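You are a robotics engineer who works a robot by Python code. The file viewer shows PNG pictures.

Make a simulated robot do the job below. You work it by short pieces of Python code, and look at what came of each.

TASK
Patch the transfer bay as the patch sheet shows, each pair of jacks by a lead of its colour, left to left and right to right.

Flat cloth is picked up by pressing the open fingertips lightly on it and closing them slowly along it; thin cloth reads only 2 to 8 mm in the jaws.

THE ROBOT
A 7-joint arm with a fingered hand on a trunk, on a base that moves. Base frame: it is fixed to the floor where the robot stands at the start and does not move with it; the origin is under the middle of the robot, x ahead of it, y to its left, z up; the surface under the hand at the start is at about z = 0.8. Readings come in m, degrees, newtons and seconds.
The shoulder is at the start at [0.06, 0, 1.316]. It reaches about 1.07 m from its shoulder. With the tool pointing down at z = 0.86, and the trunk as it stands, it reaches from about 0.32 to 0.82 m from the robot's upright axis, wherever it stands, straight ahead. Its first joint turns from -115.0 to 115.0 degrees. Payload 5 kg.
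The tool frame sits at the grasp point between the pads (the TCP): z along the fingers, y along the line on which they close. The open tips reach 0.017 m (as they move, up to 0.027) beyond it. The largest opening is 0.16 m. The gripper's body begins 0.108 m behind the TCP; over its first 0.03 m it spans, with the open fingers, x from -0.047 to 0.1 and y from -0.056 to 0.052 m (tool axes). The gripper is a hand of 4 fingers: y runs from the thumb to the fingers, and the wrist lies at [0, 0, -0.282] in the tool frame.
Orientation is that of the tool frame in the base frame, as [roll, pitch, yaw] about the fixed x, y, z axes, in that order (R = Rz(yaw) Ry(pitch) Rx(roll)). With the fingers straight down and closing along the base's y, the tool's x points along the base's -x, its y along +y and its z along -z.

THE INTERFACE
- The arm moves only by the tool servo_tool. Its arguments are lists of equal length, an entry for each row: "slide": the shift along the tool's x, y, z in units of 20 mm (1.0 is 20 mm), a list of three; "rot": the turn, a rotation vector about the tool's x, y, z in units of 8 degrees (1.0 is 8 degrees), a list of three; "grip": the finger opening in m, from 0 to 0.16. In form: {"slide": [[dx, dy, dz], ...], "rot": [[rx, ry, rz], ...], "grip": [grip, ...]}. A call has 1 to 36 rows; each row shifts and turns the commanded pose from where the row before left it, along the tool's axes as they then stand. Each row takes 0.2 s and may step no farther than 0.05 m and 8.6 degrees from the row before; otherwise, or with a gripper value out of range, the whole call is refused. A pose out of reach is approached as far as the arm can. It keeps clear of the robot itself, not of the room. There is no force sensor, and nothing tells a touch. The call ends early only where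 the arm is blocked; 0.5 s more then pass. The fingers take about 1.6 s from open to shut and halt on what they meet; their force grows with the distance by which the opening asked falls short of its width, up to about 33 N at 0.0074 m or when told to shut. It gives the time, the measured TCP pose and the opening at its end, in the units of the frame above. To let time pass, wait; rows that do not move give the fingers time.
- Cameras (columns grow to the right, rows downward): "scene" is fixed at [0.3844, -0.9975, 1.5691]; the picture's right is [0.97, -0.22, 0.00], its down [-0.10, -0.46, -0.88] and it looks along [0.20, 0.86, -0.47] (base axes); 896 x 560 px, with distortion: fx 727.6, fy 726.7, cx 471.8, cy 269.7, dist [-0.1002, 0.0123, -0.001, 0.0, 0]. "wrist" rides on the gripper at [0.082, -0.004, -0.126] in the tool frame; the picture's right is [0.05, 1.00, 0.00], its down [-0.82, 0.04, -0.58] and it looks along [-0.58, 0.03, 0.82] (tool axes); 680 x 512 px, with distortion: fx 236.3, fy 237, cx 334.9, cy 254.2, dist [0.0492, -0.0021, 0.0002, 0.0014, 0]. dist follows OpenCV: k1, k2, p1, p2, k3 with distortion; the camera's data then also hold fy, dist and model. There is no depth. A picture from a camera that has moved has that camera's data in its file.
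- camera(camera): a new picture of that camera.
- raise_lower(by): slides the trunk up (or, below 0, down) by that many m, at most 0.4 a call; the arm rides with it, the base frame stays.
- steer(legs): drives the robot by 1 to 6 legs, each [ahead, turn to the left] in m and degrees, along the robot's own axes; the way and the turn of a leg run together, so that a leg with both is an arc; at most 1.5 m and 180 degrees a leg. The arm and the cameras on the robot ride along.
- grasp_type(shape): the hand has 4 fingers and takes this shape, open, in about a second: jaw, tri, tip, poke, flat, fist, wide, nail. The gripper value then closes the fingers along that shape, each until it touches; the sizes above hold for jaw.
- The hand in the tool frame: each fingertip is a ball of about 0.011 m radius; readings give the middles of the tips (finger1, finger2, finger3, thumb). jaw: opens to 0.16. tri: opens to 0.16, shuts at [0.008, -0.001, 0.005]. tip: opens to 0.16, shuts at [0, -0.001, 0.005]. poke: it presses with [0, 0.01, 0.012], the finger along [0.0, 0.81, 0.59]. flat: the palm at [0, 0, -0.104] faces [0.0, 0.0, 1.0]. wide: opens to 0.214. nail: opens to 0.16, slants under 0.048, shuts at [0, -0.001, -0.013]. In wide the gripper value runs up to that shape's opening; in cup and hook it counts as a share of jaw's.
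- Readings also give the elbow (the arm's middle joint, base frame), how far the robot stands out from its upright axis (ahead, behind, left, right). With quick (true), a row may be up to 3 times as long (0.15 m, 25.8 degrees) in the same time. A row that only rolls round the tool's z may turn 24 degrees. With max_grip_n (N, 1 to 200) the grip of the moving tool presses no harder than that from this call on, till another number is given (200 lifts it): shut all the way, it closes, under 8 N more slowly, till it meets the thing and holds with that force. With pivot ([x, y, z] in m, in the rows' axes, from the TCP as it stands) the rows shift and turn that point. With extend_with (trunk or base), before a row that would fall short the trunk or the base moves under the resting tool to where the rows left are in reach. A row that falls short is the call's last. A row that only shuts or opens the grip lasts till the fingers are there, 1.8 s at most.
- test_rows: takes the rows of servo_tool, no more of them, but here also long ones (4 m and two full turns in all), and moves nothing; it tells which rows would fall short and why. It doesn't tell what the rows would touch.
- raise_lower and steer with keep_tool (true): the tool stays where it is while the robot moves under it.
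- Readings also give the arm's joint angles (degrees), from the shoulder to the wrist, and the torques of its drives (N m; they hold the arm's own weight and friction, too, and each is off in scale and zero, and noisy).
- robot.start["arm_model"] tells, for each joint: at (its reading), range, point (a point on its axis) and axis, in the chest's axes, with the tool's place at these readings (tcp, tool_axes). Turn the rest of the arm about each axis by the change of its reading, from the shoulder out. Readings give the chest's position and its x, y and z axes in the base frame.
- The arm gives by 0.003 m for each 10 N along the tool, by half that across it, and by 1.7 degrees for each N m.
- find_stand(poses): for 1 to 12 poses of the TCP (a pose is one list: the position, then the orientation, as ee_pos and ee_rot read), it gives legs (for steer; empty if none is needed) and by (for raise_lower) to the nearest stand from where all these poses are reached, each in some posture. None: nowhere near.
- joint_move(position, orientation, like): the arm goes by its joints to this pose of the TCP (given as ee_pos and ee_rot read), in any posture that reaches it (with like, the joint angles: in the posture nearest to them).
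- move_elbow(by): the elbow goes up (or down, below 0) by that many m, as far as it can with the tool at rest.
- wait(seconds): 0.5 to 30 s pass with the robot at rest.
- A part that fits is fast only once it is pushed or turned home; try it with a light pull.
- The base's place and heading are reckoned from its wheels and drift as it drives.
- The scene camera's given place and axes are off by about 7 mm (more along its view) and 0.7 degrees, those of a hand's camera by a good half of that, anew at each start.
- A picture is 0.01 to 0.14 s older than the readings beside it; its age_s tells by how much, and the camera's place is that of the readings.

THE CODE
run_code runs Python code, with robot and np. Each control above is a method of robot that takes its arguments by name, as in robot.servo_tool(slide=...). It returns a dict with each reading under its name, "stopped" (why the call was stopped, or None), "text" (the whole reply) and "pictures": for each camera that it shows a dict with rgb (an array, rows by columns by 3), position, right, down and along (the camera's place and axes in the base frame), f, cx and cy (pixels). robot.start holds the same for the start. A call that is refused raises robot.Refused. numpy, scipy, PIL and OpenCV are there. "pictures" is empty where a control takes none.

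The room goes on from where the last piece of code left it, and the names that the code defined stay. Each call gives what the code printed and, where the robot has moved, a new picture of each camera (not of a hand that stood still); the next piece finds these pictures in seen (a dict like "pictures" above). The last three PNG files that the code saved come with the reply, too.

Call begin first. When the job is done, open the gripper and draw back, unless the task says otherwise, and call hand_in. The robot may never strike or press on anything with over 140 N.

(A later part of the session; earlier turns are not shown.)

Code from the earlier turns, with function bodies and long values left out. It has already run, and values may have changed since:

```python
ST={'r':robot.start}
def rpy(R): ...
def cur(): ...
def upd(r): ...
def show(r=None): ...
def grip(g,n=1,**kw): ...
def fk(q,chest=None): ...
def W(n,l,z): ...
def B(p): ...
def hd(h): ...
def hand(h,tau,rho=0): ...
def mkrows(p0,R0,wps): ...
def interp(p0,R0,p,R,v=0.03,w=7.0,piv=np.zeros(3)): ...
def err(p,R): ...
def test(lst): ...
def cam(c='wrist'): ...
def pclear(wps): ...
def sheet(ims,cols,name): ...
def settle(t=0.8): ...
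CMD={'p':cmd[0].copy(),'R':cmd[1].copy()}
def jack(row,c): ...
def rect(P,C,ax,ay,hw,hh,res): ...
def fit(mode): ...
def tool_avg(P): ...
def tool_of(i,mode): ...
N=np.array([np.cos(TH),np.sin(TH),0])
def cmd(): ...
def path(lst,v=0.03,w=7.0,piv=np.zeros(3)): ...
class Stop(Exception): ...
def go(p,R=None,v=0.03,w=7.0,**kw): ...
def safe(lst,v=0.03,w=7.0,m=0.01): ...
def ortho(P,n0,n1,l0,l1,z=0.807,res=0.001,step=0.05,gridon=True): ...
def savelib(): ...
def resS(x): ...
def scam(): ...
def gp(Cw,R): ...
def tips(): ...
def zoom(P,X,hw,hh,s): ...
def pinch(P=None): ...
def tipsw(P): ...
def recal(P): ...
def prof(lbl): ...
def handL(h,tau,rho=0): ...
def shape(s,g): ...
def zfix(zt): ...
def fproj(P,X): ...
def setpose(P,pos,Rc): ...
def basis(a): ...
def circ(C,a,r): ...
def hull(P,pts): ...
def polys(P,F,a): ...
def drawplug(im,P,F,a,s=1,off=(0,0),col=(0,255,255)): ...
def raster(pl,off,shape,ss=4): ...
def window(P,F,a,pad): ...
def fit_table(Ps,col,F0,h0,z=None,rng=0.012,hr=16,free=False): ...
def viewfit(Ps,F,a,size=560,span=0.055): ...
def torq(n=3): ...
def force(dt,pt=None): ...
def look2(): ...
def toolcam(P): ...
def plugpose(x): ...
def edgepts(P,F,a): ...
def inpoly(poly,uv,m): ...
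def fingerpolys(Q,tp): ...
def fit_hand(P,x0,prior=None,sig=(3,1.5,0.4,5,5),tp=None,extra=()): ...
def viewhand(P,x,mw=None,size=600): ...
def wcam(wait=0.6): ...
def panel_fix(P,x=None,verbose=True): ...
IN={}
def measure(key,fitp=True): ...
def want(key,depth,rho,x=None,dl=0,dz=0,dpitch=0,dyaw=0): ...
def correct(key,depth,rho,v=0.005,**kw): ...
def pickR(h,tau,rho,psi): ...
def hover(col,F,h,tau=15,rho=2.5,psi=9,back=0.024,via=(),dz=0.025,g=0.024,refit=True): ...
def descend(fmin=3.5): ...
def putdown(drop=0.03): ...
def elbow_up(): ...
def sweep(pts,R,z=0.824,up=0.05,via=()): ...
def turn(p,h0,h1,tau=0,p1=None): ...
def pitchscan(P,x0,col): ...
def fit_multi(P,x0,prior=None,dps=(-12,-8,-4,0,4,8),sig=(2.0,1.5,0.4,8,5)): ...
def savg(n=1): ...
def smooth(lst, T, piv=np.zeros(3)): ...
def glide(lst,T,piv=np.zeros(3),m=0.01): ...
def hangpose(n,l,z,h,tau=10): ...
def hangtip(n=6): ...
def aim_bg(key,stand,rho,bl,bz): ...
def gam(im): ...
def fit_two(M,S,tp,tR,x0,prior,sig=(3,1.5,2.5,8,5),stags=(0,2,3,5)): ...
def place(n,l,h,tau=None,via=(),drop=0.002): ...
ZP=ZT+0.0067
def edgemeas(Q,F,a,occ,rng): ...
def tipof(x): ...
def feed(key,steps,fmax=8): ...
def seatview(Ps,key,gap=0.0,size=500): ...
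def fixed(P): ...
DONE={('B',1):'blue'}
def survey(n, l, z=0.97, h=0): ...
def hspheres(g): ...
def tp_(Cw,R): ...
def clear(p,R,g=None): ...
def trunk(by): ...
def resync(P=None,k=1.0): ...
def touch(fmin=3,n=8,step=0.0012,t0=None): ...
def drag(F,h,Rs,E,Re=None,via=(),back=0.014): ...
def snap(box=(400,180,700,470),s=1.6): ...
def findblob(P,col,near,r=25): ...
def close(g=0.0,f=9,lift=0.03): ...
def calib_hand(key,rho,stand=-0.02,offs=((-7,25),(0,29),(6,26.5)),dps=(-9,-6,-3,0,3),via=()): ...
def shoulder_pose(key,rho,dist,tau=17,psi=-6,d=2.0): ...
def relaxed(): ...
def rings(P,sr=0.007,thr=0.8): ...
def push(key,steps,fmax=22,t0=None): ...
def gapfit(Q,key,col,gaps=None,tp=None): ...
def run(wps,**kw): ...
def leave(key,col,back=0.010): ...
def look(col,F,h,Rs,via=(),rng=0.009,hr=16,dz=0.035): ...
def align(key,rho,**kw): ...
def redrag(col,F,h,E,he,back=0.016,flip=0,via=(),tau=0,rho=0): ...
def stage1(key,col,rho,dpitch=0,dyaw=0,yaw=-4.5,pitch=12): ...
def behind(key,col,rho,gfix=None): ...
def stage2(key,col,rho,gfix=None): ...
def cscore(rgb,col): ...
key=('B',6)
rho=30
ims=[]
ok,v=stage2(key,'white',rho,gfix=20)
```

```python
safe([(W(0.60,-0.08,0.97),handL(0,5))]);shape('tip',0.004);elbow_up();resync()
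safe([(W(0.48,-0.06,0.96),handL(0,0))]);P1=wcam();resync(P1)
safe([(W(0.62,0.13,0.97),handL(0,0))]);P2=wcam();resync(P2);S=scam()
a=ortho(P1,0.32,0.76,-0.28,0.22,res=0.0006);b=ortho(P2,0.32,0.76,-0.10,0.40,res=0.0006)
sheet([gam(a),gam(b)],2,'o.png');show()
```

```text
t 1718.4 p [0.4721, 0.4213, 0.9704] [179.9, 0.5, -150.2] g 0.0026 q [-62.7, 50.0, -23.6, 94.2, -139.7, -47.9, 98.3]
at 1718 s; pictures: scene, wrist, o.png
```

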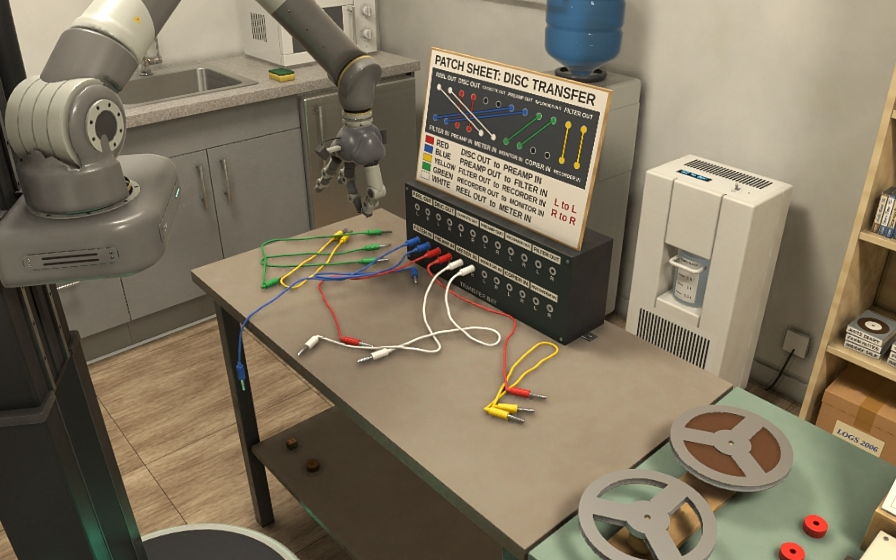

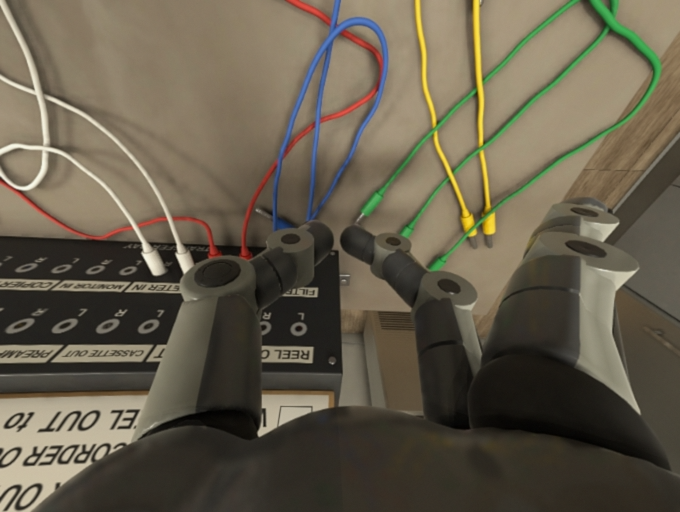

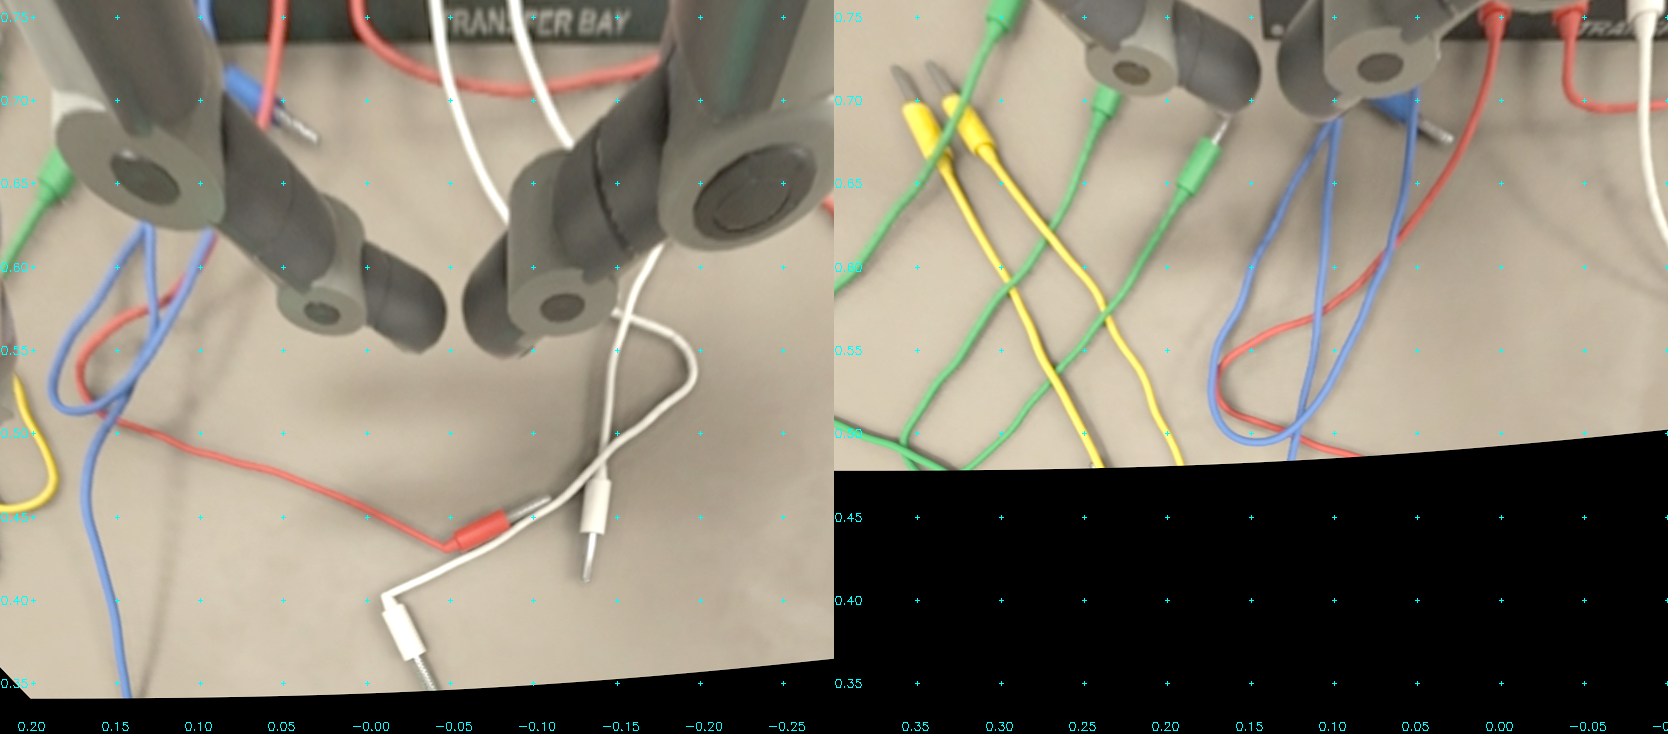

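```python
F,h,c,a=fit_table([P1],'white',W(0.367,-0.029,ZP),207,rng=0.006,hr=8);print(B(F),h,c)
p0=W(0.42,-0.02,0.94)
safe([(W(0.50,0.04,0.97),handL(0,0))]+turn(W(0.50,0.04,0.97),0,h,0,p0));elbow_up();resync();show()
def redrag(col,F,h,E,he,back=0.016,flip=0,via=(),tau=0,rho=0,refit=True):
    if ST['r']['shape']!='tip': shape('tip',0.004)
    F2,h2,c,v=look(col,F,h,handL(h+flip,tau,rho),rng=0.006,hr=8,via=via,dz=0.05)
    if refit and c<-0.8 and np.linalg.norm(F2-F)<0.008: F,h=F2,h2
    else: print('keeping prior fit')
    drag(F,h,handL(h+flip,tau,rho),E,handL(he+flip,tau,rho),back=back)
    P=wcam(0.5);F,h,c,a=fit_table([P],col,W(E[0],E[1],ZP)+hd(he)*back,he,rng=0.021,hr=24);print('after',B(F),round(h,1),round(c,2))
    return F,h,v+viewfit([P],F,a,400)
F,h,v=redrag('white',F,h,(0.39,0.05),105)
sheet(v,2,'v.png');show()
```

```text
[ 0.3665 -0.0288  0.8072] 205.57282937878028 -4.13517995967177
t 1726.8 p [0.3769, 0.1917, 0.9378] [-179.9, -0.7, 55.5] g 0.0026 q [-40.6, 35.0, -10.2, 134.2, -145.9, -14.1, -139.6]
look [ 0.3664 -0.0293  0.8072] 206.3 -2.03
  z 0.8253 0.8265 [-1.  -1.   0.1]
  z 0.8241 0.8248 [-0.8 -0.4  0.4]
  z 0.8229 0.8244 [-0.9  0.1  1.8]
  z 0.8217 0.8231 [-1.1  0.4  2.8]
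  z 0.8205 0.8233 [-1.8  1.2  4.6]
after [0.3837 0.0628 0.8072] 113.4 -2.09
t 1757.5 p [0.3132, 0.234, 0.8827] [-179.5, 0.1, -45.0] g 0.0023 q [-11.9, 49.4, 30.7, 135.3, -98.7, 26.3, -106.6]
at 1758 s; pictures: scene, wrist, v.png
```

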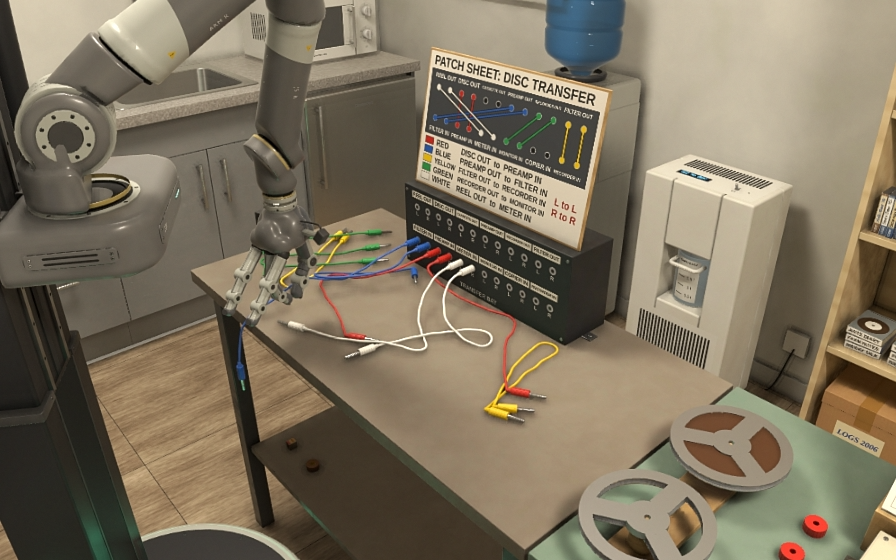

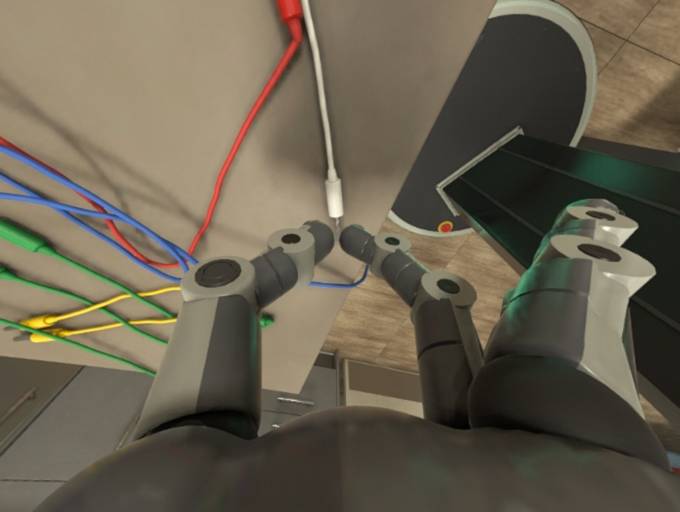

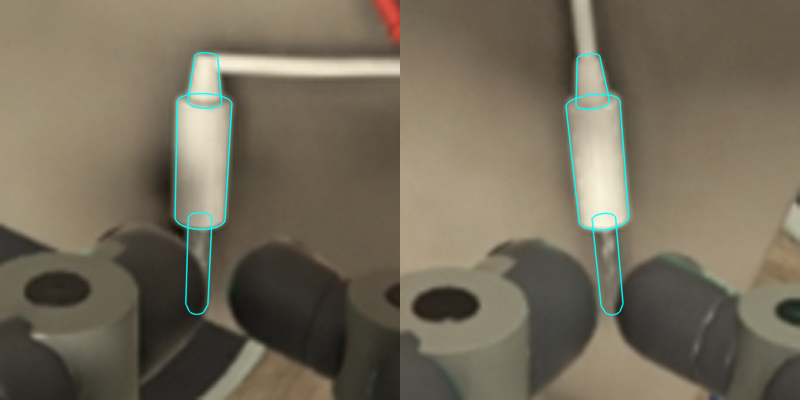

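```python
elbow_up();resync()
v=hover('white',F,h,tau=10,rho=1.8,psi=8,back=0.026,refit=False,g=0.023)
v+=descend(4);v+=close(lift=0.035)
sheet(v,3,'v.png');show()
```

```text
fit [0.3837 0.0628 0.8072] 113.4 0 shift [0. 0. 0.] off [ 0.6182  1.9083 -0.6524] [-9.6, 58.8, 24.6, 126.5, -76.3, 16.6, -148.4]
  z 0.8144 cmd 0.8145 f [-0.4 -0.1  2. ]
  z 0.813 cmd 0.8133 f [0.3 0.  0.4]
  z 0.8126 cmd 0.8121 f [0.2 0.6 3.2]
  z 0.8127 cmd 0.8109 f [-0.3  0.1  3.5]
  z 0.8118 cmd 0.8097 f [-0.1  0.1  8.5]
pinch-aim [-0.5  0.  -1.7]
  cands [(48.5, 26.7, 8.7), (48.2, 26.7, 8.7), (42.6, 26.3, 7.4)]
width 0.0106 0.0067 x [26.7  -0.76  6.03  8.69 -4.67] {0: (7.0, -0.03), 1: (3.0, 0.26), 2: (14.8, -0.02), 3: (11.0, -0.17), 4: (3.0, -0.48), 5: (7.1, 0.17)}
t 1781.0 p [0.3198, 0.2271, 0.8319] [178.7, 10.0, -29.3] g 0.0067 q [-8.5, 57.9, 25.6, 127.3, -75.6, 17.5, -149.7]
at 1781 s; pictures: scene, wrist, v.png
```

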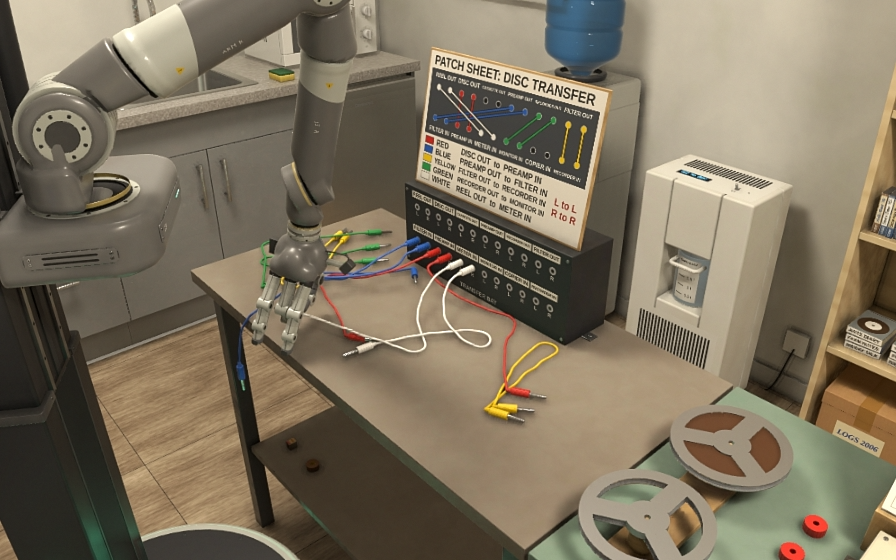

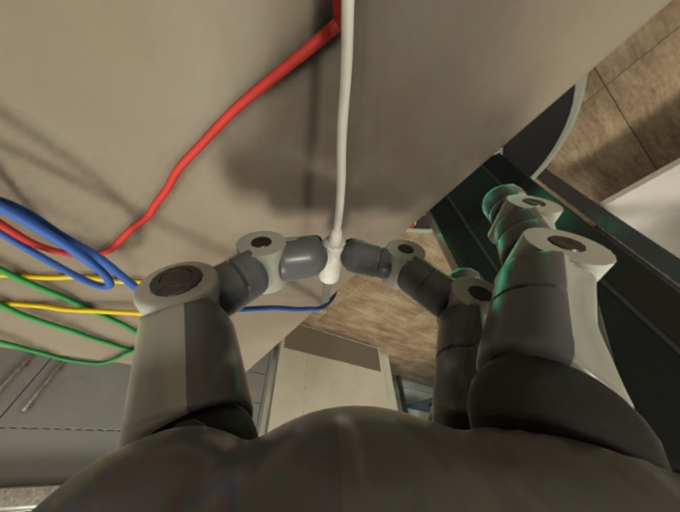

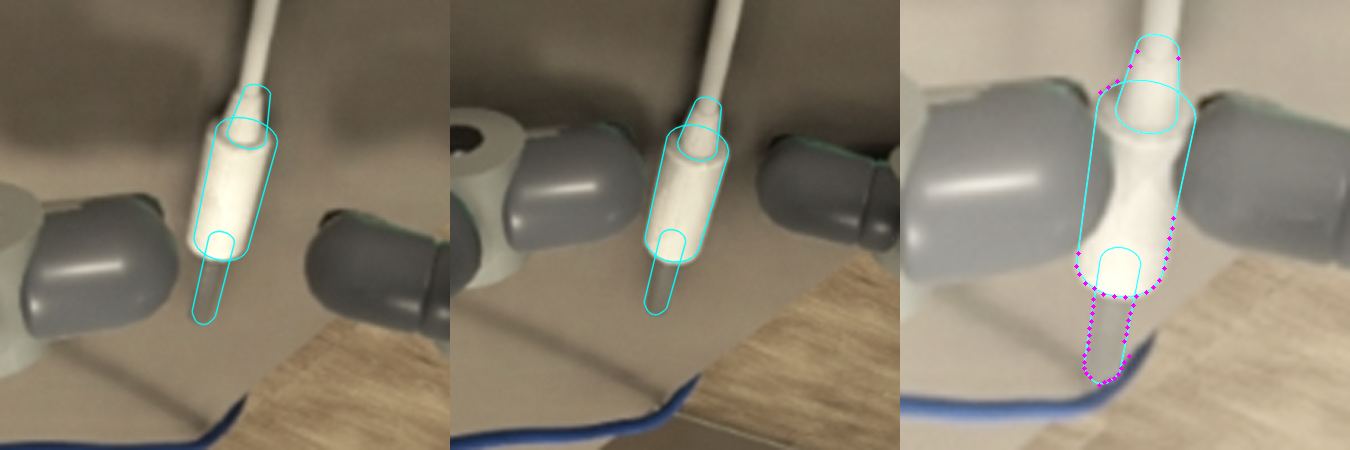

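```python
key=('T',1);rho=30;SKIP={key};ims=[];v=[]
glide([gp(W(0.46,0.07,0.88),handL(102,2,4)),gp(W(0.55,0.11,0.925),handL(70,-2,6))],7,m=0.004);print(ST['r']['grip_width']);ims.append(snap((260,170,620,450),1.6))
if ST['r']['grip_width']>0.002:
    glide([gp(W(0.625,0.125,0.965),handL(45,0,12)),gp(W(0.648,0.092,0.977),handL(5,9,29))],7,m=0.004);print(ST['r']['grip_width']);ims.append(snap((260,170,620,450),1.6))
    if ST['r']['grip_width']>0.002: v=calib_hand(key,rho,dps=(-6,-3,0,3,6,12));sheet(v,2,'v.png')
sheet(ims,2,'o.png');show()
```

```text
0.0069
0.0053
  cands [(23.5, 23.5, 0.7), (22.4, 23.7, 10.0), (20.6, 21.9, -5.5), (19.6, 24.2, 10.3), (19.6, 24.3, 18.5), (17.5, 29.0, 12.3)]
x [23.51 -0.33  6.14  0.7  -4.74] {0: (4.0, -1.02), 1: (2.5, -0.15), 2: (9.4, 0.35), 3: (10.2, -0.19), 4: (2.3, -0.6), 5: (6.3, -0.01)} 0.0053
t 1800.4 p [0.5258, 0.4175, 0.9817] [149.5, 10.5, -150.6] g 0.0053 q [3.7, 59.7, 44.1, 97.9, -19.4, 30.6, -99.2]
at 1800 s; pictures: scene, wrist, v.png, o.png
```

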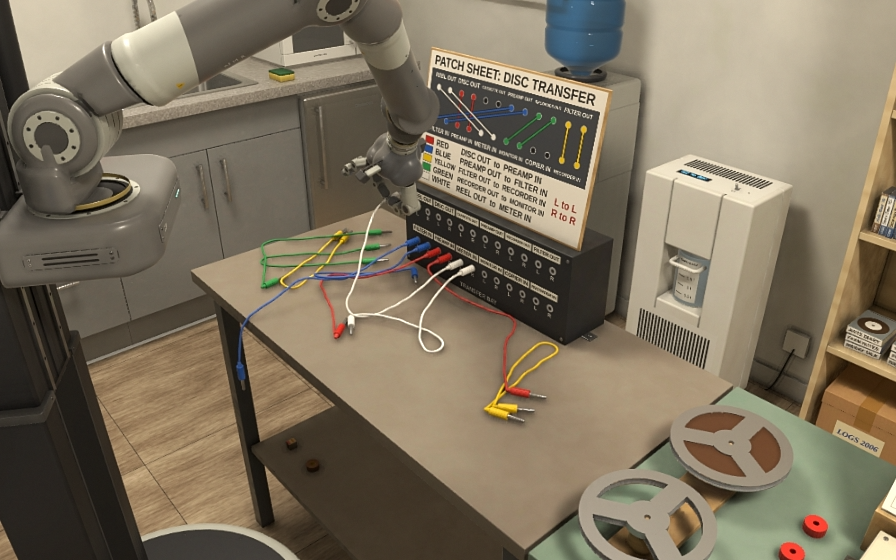

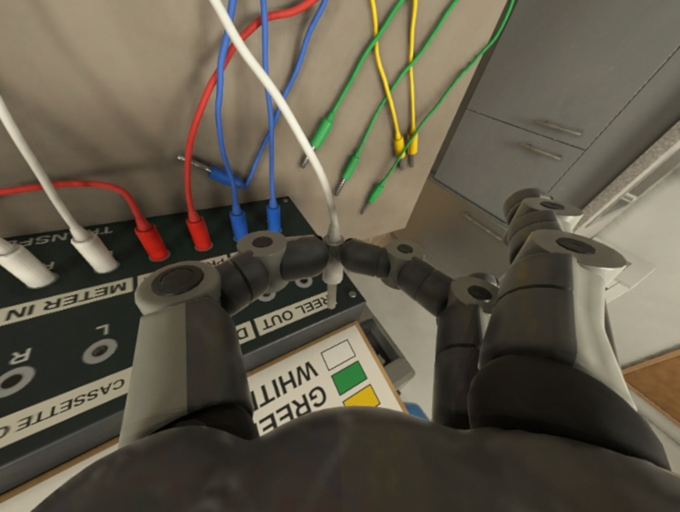

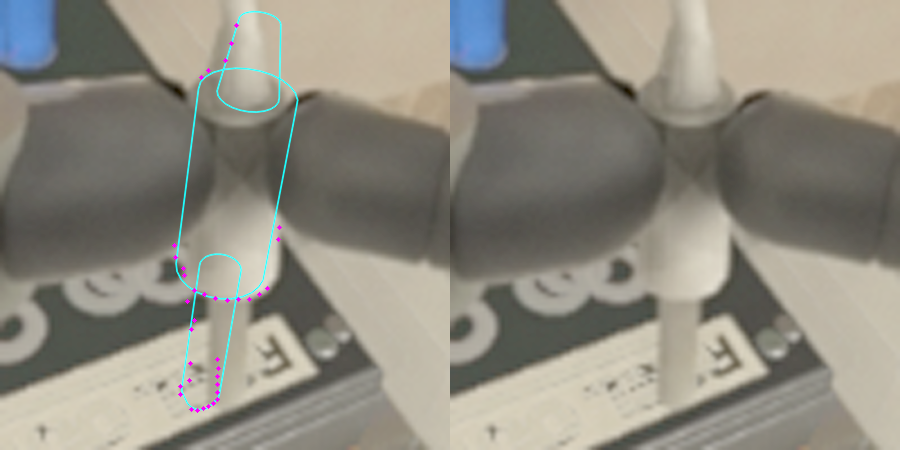

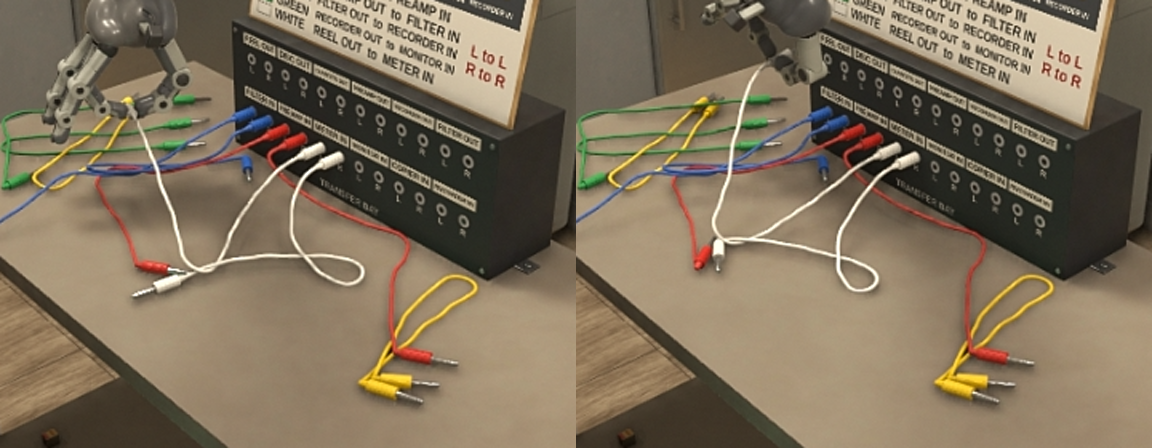

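```python
def fit_multi2(P,x0,prior,dps=(-9,-4.5,0,4.5,9),dys=(-3,0,3,6),sig=(2.5,1.5,0.4,9,6)):
    out=[];prior=np.array(prior,float)
    for dp in dps:
      for dy in dys:
        x=np.array(x0,float);x[3]+=dp;x[4]+=dy;x[0]+=0.2*dp;x,info,mw=fit_hand(P,x,prior=prior,sig=sig)
        Q=mw[0];F,a=plugpose(x);m,n,w,tag=edgemeas(Q,F,a,fingerpolys(Q,P['tips']),1.5);r=((fproj(Q,edgepts(Q,F,a)[0][:,0])-m)*n).sum(1)
        sc=(w*np.exp(-0.5*(r/0.55)**2)*np.where(np.isin(tag,(3,4,5)),1.5,1)).sum()-0.5*(((x-prior)/sig)**2).sum();out.append((sc,x,info,mw))
    out.sort(key=lambda o:-o[0]);print('  cands',[(round(float(o[0]),1),round(float(o[1][0]),1),round(float(o[1][3]),1),round(float(o[1][4]),1)) for o in out[:6]])
    return out[0][1:]
x0=np.array([25,-0.7,6.1,6,-1.5]);IN['x']=x0.copy()
Ps=[]
for dl,dz in((-16,6),(-20,12),(-18,-2)):
    go(*aim_bg(key,-0.02,rho,dl*0.001,dz*0.001),v=0.006);Ps.append(wcam(0.6))
Mn=dict(Ps[-1]);Mn['rgb']=np.min([P['rgb'] for P in Ps],0);Mn.pop('_lin',None)
v=[]
for M in (IN['M'],Mn):
    x,info,mw=fit_multi2(M,x0,x0);print(x.round(2),info);v+=[gam(viewhand(M,x,mw,450)),gam(zoom(toolcam(M),plugpose(x)[0]-plugpose(x)[1]*0.008,50,50,4.5)[0])]
sheet(v,4,'v.png')
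```

```text
cands [(52.7, 23.9, 1.0, 1.0), (52.6, 23.9, 1.0, 1.0), (52.6, 23.9, 1.0, 1.0), (52.5, 23.9, 1.0, 1.0), (52.5, 23.9, 1.0, 1.0), (52.5, 23.9, 1.0, 1.0)]
[23.9  -1.12  6.09  1.    0.96] {0: (6.6, -0.38), 1: (5.0, -0.01), 2: (20.8, -0.14), 3: (10.3, -0.04), 4: (3.0, 0.14), 5: (9.0, -0.27)}
  cands [(63.3, 23.7, 1.2, 0.8), (63.3, 23.7, 1.2, 0.8), (63.3, 23.7, 1.2, 0.8), (63.3, 23.7, 1.2, 0.8), (63.3, 23.7, 1.2, 0.8), (63.3, 23.7, 1.2, 0.8)]
[23.7  -1.11  5.99  1.16  0.83] {0: (6.5, -0.28), 1: (4.3, -0.13), 2: (22.0, -0.01), 3: (11.0, -0.12), 4: (3.0, -0.17), 5: (9.0, 0.03)}
at 1805 s; pictures: scene, wrist, v.png
```

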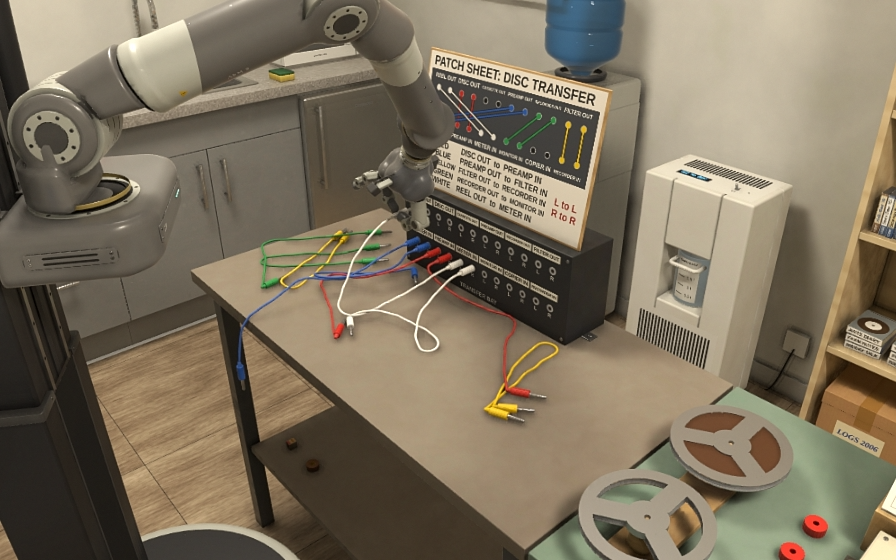

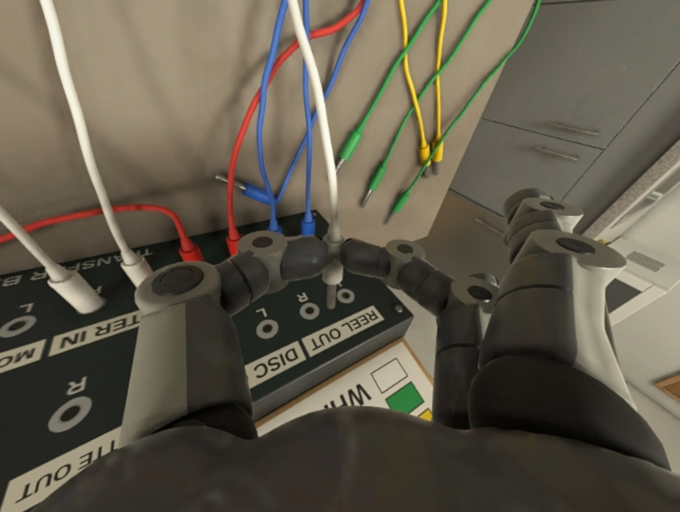

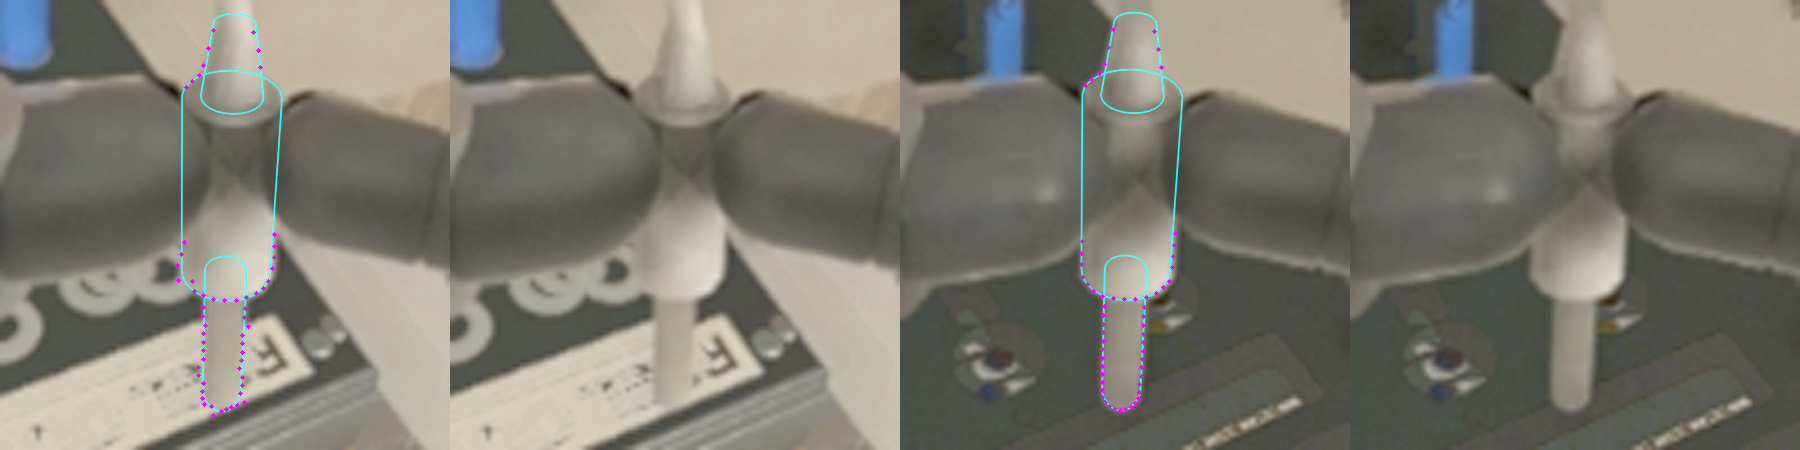

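```python
IN['x']=np.array([23.8,-1.11,6.03,1.1,0.9])
print([(round(c*1000,1),n) for c,n in clear(*want(key,0.006,rho,dpitch=4))[:3]])
ok,v=stage1(key,'white',rho,dpitch=4,yaw=5,pitch=8)
sheet([gam(i) for i in (v[0],v[2],v[3],v[-1])],4,'v.png')
```

```text
[(25.9, 'box/sheet'), (26.0, 's3k/bay'), (27.5, 'wr/sheet')]
  rings T2 T5  corr [-0.74  1.17 -0.09] rms 0.01
  x [23.8  -1.11  6.03  1.1   0.9 ] tip-hole [-12.21   1.07   0.9 ] axis deg [0.  4.6] 
  rings T2 T5  corr [-0.17  0.66 -1.19] rms 0.03
  x [23.8  -1.11  6.03  1.1   0.9 ] tip-hole [-3.51  0.88 -0.17] axis deg [0.1 3.9] 
  rings T2 T5  corr [-0.33  0.64 -0.42] rms 0.02
  x [23.8  -1.11  6.03  1.1   0.9 ] tip-hole [-2.28 -0.47 -0.06] axis deg [0.1 3.9] 
  rings T2 T5  corr [-0.48  0.25 -0.28] rms 0.02
  x [23.8  -1.11  6.03  1.1   0.9 ] tip-hole [1.85 0.12 0.77] axis deg [0.1 3.9] 
force [-0.2  0.7 -0.5] 0.0053 clear [(29.1, 's3k/bay'), (29.9, 'box/sheet')]
  rings T2 T5  corr [ 0.61 -0.12  0.62] rms 0.0
  x [23.8  -1.11  6.03  1.1   0.9 ] tip-hole [5.84 0.49 1.12] axis deg [0.1 3.9] 
force [ 0.2  0.2 -0.6] 0.0053 clear [(25.9, 'box/sheet'), (26.8, 's3k/bay')]
  rings T2 T5  corr [-0.11  0.95 -0.54] rms 0.02
  x [24.49 -1.11  6.03  8.    0.9 ] tip-hole [ 6.64 -0.18  0.49] axis deg [0.1 0.1] 
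  rings T2 T5  corr [-0.57  0.74 -1.01] rms 0.01
  x [24.49 -1.11  6.03  8.    0.9 ] tip-hole [ 8.49 -0.29  0.29] axis deg [0.1 0.1] 
force [-1.6 -0.2  0.6] 0.006 clear [(26.9, 's3k/sheet'), (29.2, 's3k/bay')]
  rings T2 T5  corr [-0.26  0.64 -0.33] rms 0.03
  x [24.49 -1.11  6.03  8.    0.9 ] tip-hole [10.91 -0.69  0.52] axis deg [0.2 0.1] 
force [-1.4  0.6 -0.3] 0.006 clear [(24.6, 's3k/sheet'), (27.8, 'box/sheet')]
  rings T2 T5  corr [0.26 1.24 0.3 ] rms 0.02
  x [24.49 -1.11  6.03  8.    0.9 ] tip-hole [13.36 -1.17  0.67] axis deg [0.2 0.2] 
force [-0.5  1.4  0.6] 0.0054 clear [(22.3, 's3k/sheet'), (25.5, 'box/sheet')]
  rings T2 T5  corr [0.26 1.24 0.3 ] rms 0.02
gap 16.5
at 1830 s; pictures: scene, wrist, v.png
```

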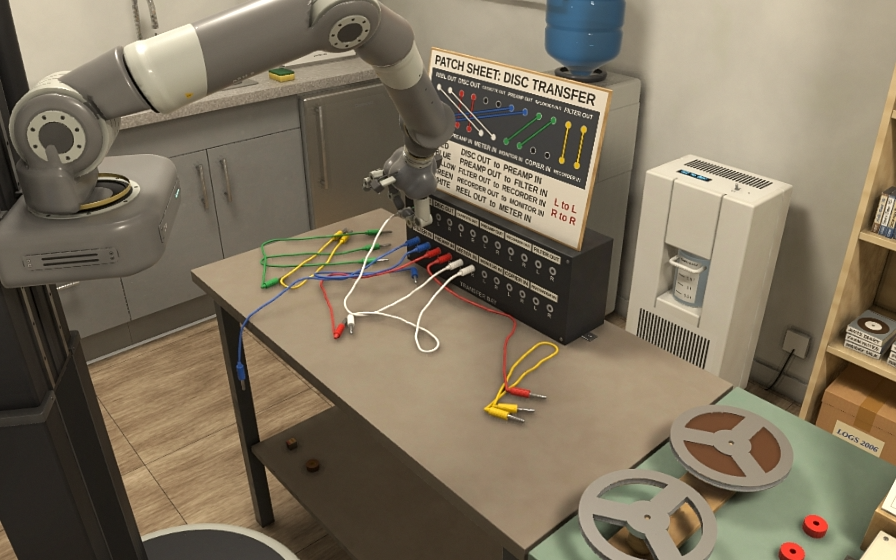

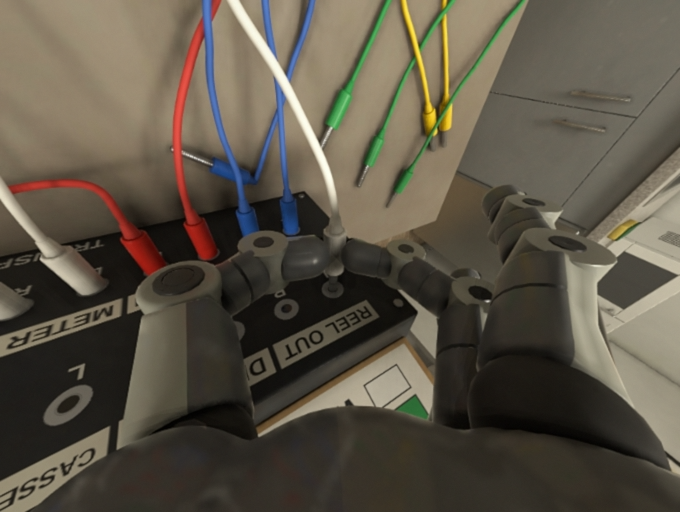

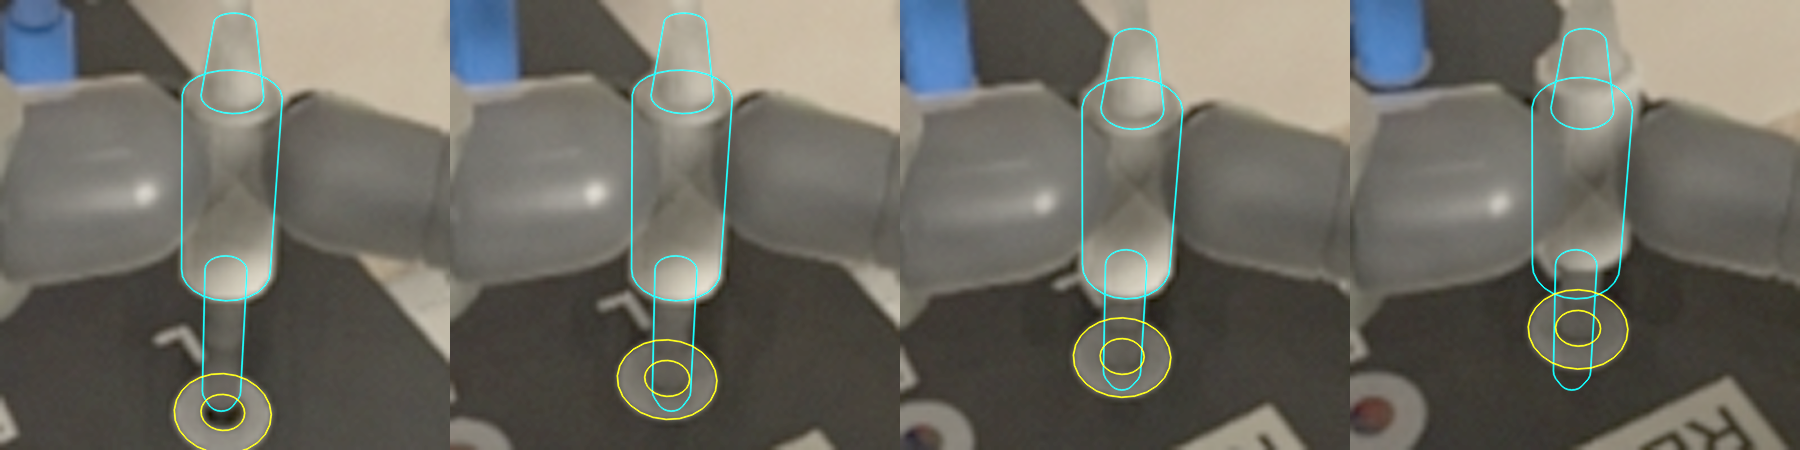

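```python
def refit_s(key):
    P=IN['P'];best=None
    for ds in (0,-3,-6,-9):
        x0=IN['x'].copy();x0[0]+=ds;x,info,mw=fit_hand(P,x0,prior=x0,sig=(5,1.0,0.8,1.0,1.5))
        Q=mw[0];F,a=plugpose(x);m,n,w,tag=edgemeas(Q,F,a,fingerpolys(Q,P['tips']),1.5);r=((fproj(Q,edgepts(Q,F,a)[0][:,0])-m)*n).sum(1)
        sc=(w*np.exp(-0.5*(r/0.55)**2)*np.isin(tag,(0,1,3,4))).sum()
        if best is None or sc>best[0]: best=(sc,x)
    d=IN['e'][0]+best[1][0]-IN['x'][0];print('refit',best[1].round(1),round(best[0],1),'depth',round(d,1));return best[1],d
x,d=refit_s(key);IN['x']=x
grip(0.0,max_grip_n=15);IN['t0']=torq(3)
v=feed(key,[2,2,1.5],fmax=6);x,d=refit_s(key)
sheet([gam(i) for i in v],3,'v.png')
```

```text
refit [18.1 -0.5  6.   7.3  1. ] 17.3 depth 6.9
  rings T2 T5  corr [-0.1   0.86 -0.1 ] rms 0.01
  x [18.06 -0.49  6.04  7.32  1.02] tip-hole [8.03 0.24 1.93] axis deg [0.  0.7] 
force [-2.2  0.1 -0.6] 0.0035 clear [(21.1, 's3k/sheet'), (24.1, 'box/sheet')]
  rings T2 T5  corr [-0.09  0.88 -0.11] rms 0.01
  x [18.06 -0.49  6.04  7.32  1.02] tip-hole [8.3  0.37 1.41] axis deg [0.1 0.7] 
force [-5.4  0.7  0.1] 0.0035 clear [(20.9, 's3k/sheet'), (23.8, 'box/sheet')]
  rings T2 T5  corr [-1.29  1.97 -0.25] rms 0.01
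  x [18.06 -0.49  6.04  7.32  1.02] tip-hole [10.07  0.34  0.8 ] axis deg [-0.   0.6] 
force [-5.   0.9  0.8] 0.0035 clear [(18.9, 's3k/sheet'), (22.0, 'box/sheet')]
refit [16.4 -0.9  5.9  7.2  0.9] 17.3 depth 8.4
at 1839 s; pictures: scene, wrist, v.png
```

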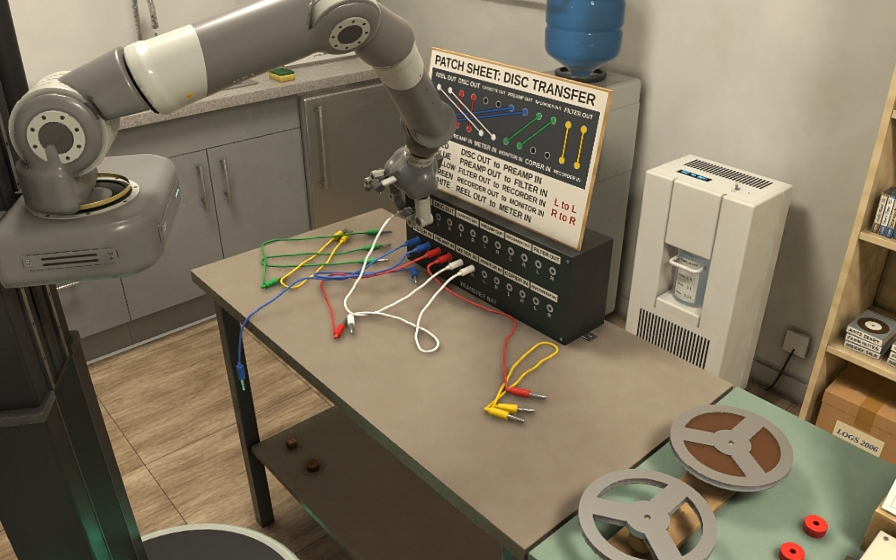

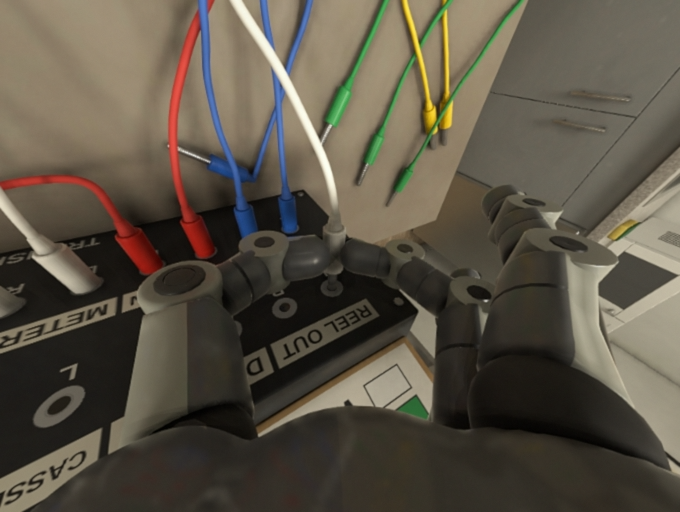

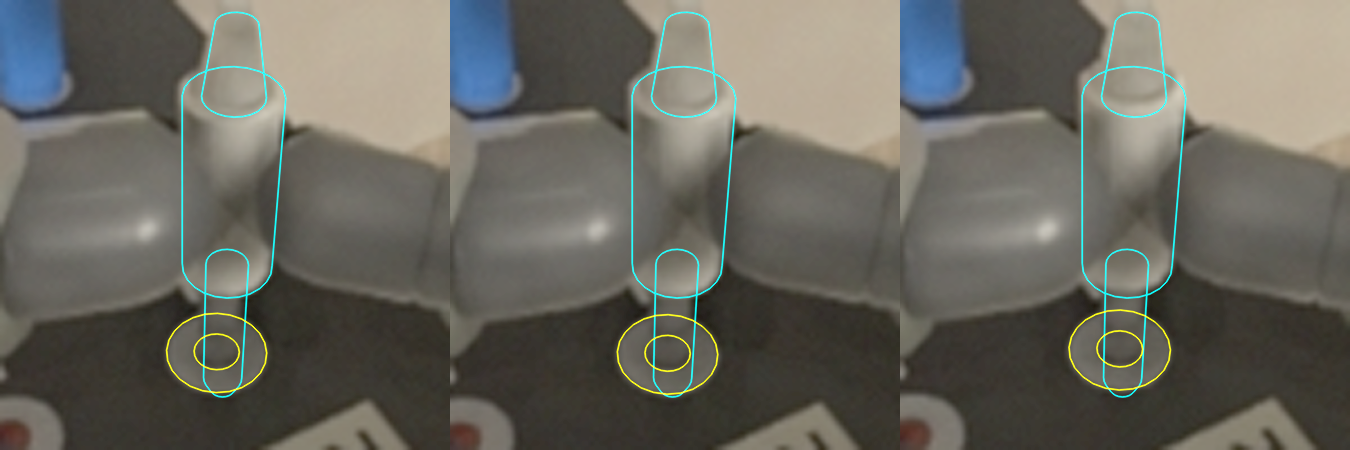

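```python
go(CMD['p']-N*0.0012);grip(0.013,max_grip_n=200);P=wcam();Q=fixed(P);S=scam()
v=seatview([Q,S],key,gap=0.021,size=500)
sheet(v,2,'z.png')
```

```text
rings T2 T5  corr [-0.31  0.94 -1.34] rms 0.01
at 1841 s; pictures: scene, wrist, z.png
```

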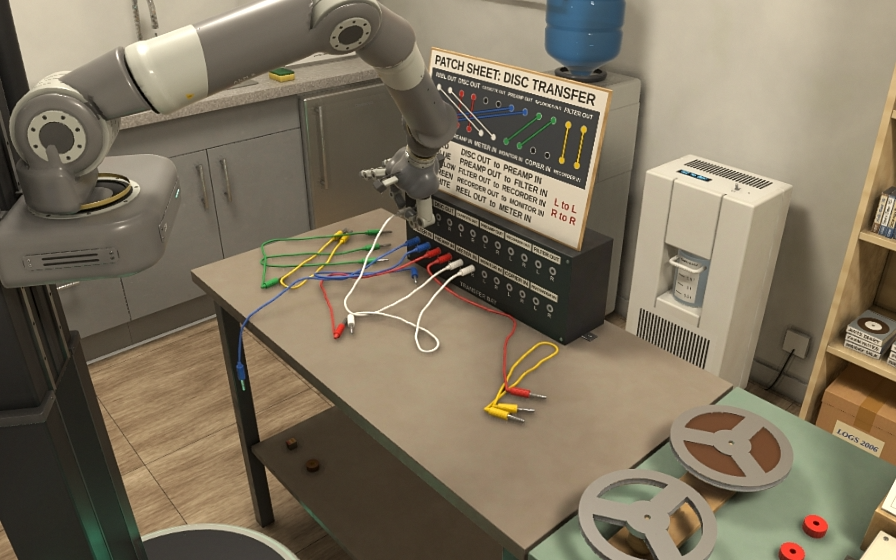

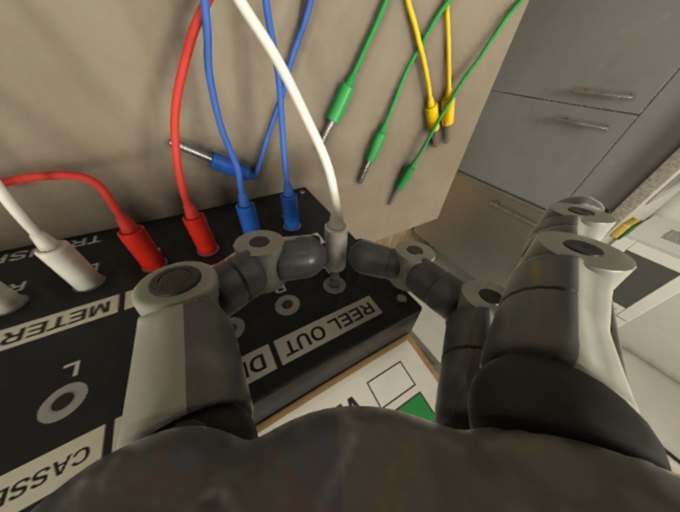

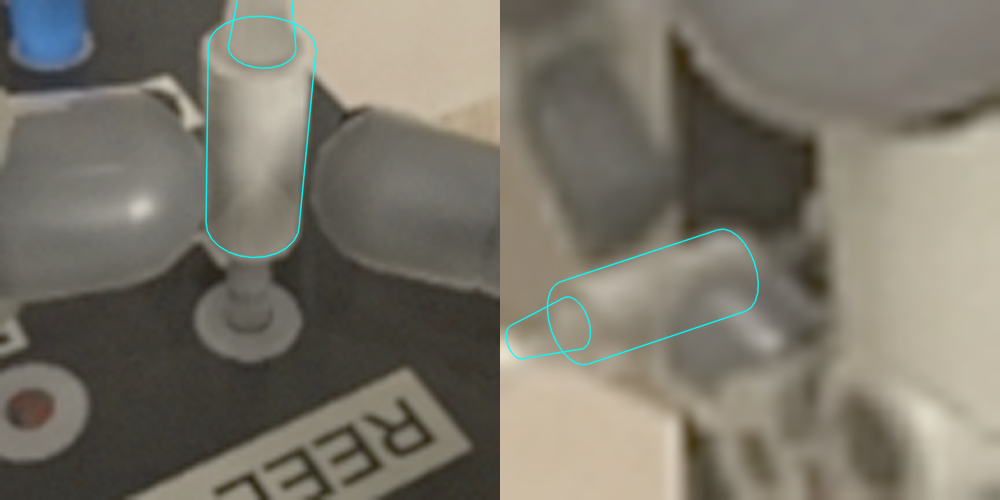

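```python
ok,v=stage2(key,'white',rho,gfix=20.5)
sheet(v,4,'v.png');print(ok,DONE)
```

```text
rings T2 T5  corr [-0.4   0.51 -0.91] rms 0.02
  rings T2 T5  corr [-0.5   0.14 -0.56] rms 0.04
gap 17.0 off [0.0956 0.8592 2.847 ]
  rings T2 T5  corr [ 0.16  0.61 -0.08] rms 0.04
pinch [-61.3  -0.1  -0.4] 0.0
  pinch [-58.6  -0.7  -0.3] f [-1.2  0.4 -0.6] w 0.0 clr [(42, 'thk/bay')] 2
  pinch [-56.6  -0.1   0.4] f [-1.3  0.1 -0.8] w 0.0 clr [(40, 'thk/bay')] 2
  pinch [-54.8   0.3  -0.1] f [-2.5 -0.6 -1. ] w 0.0 clr [(38, 'thk/bay')] 2
  pinch [-53.5   0.   -0.2] f [-6.7 -0.2 -0.9] w 0.0001 clr [(37, 'thk/bay')] 2
  pinch [-49.9  -0.5   0.1] f [-6.1  0.9 -2.7] w 0.0001 clr [(33, 'thk/bay')] 2
  pinch [-48.   -0.4  -0. ] f [-6.8  0.1 -2.2] w 0.0001 clr [(31, 'thk/bay')] 2
  pinch [-46.3  -0.7  -0.3] f [-7.6  0.4 -2. ] w 0.0003 clr [(30, 'thk/bay')] 2
  pinch [-42.6  -0.5  -0.2] f [-6.7  0.9 -3.2] w 0.0002 clr [(26, 'thk/bay')] 2
  pinch [-41.8  -0.7  -0.2] f [-10.6   0.9  -2.1] w 0.0003 clr [(25, 'thk/bay')] 2
  pinch [-41.6  -0.5  -0.5] f [-15.4   0.   -1.5] w 0.0008 clr [(25, 'thk/bay')] 2
  pinch [-41.4  -0.3  -0.6] f [-19.4  -0.8  -1.5] w 0.0006 clr [(25, 'thk/bay')] 2
  rings T5 T6 T7 T8 B7 B8 B9 B10  corr [ 0.05  0.45 -0.68] rms 0.05
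gap wrist 5.5 scene 0.5
True {('B', 1): 'blue', ('B', 2): 'blue', ('B', 3): 'red', ('B', 4): 'red', ('B', 5): 'white', ('B', 6): 'white', ('T', 1): 'white'}
at 1873 s; pictures: scene, wrist, v.png
```

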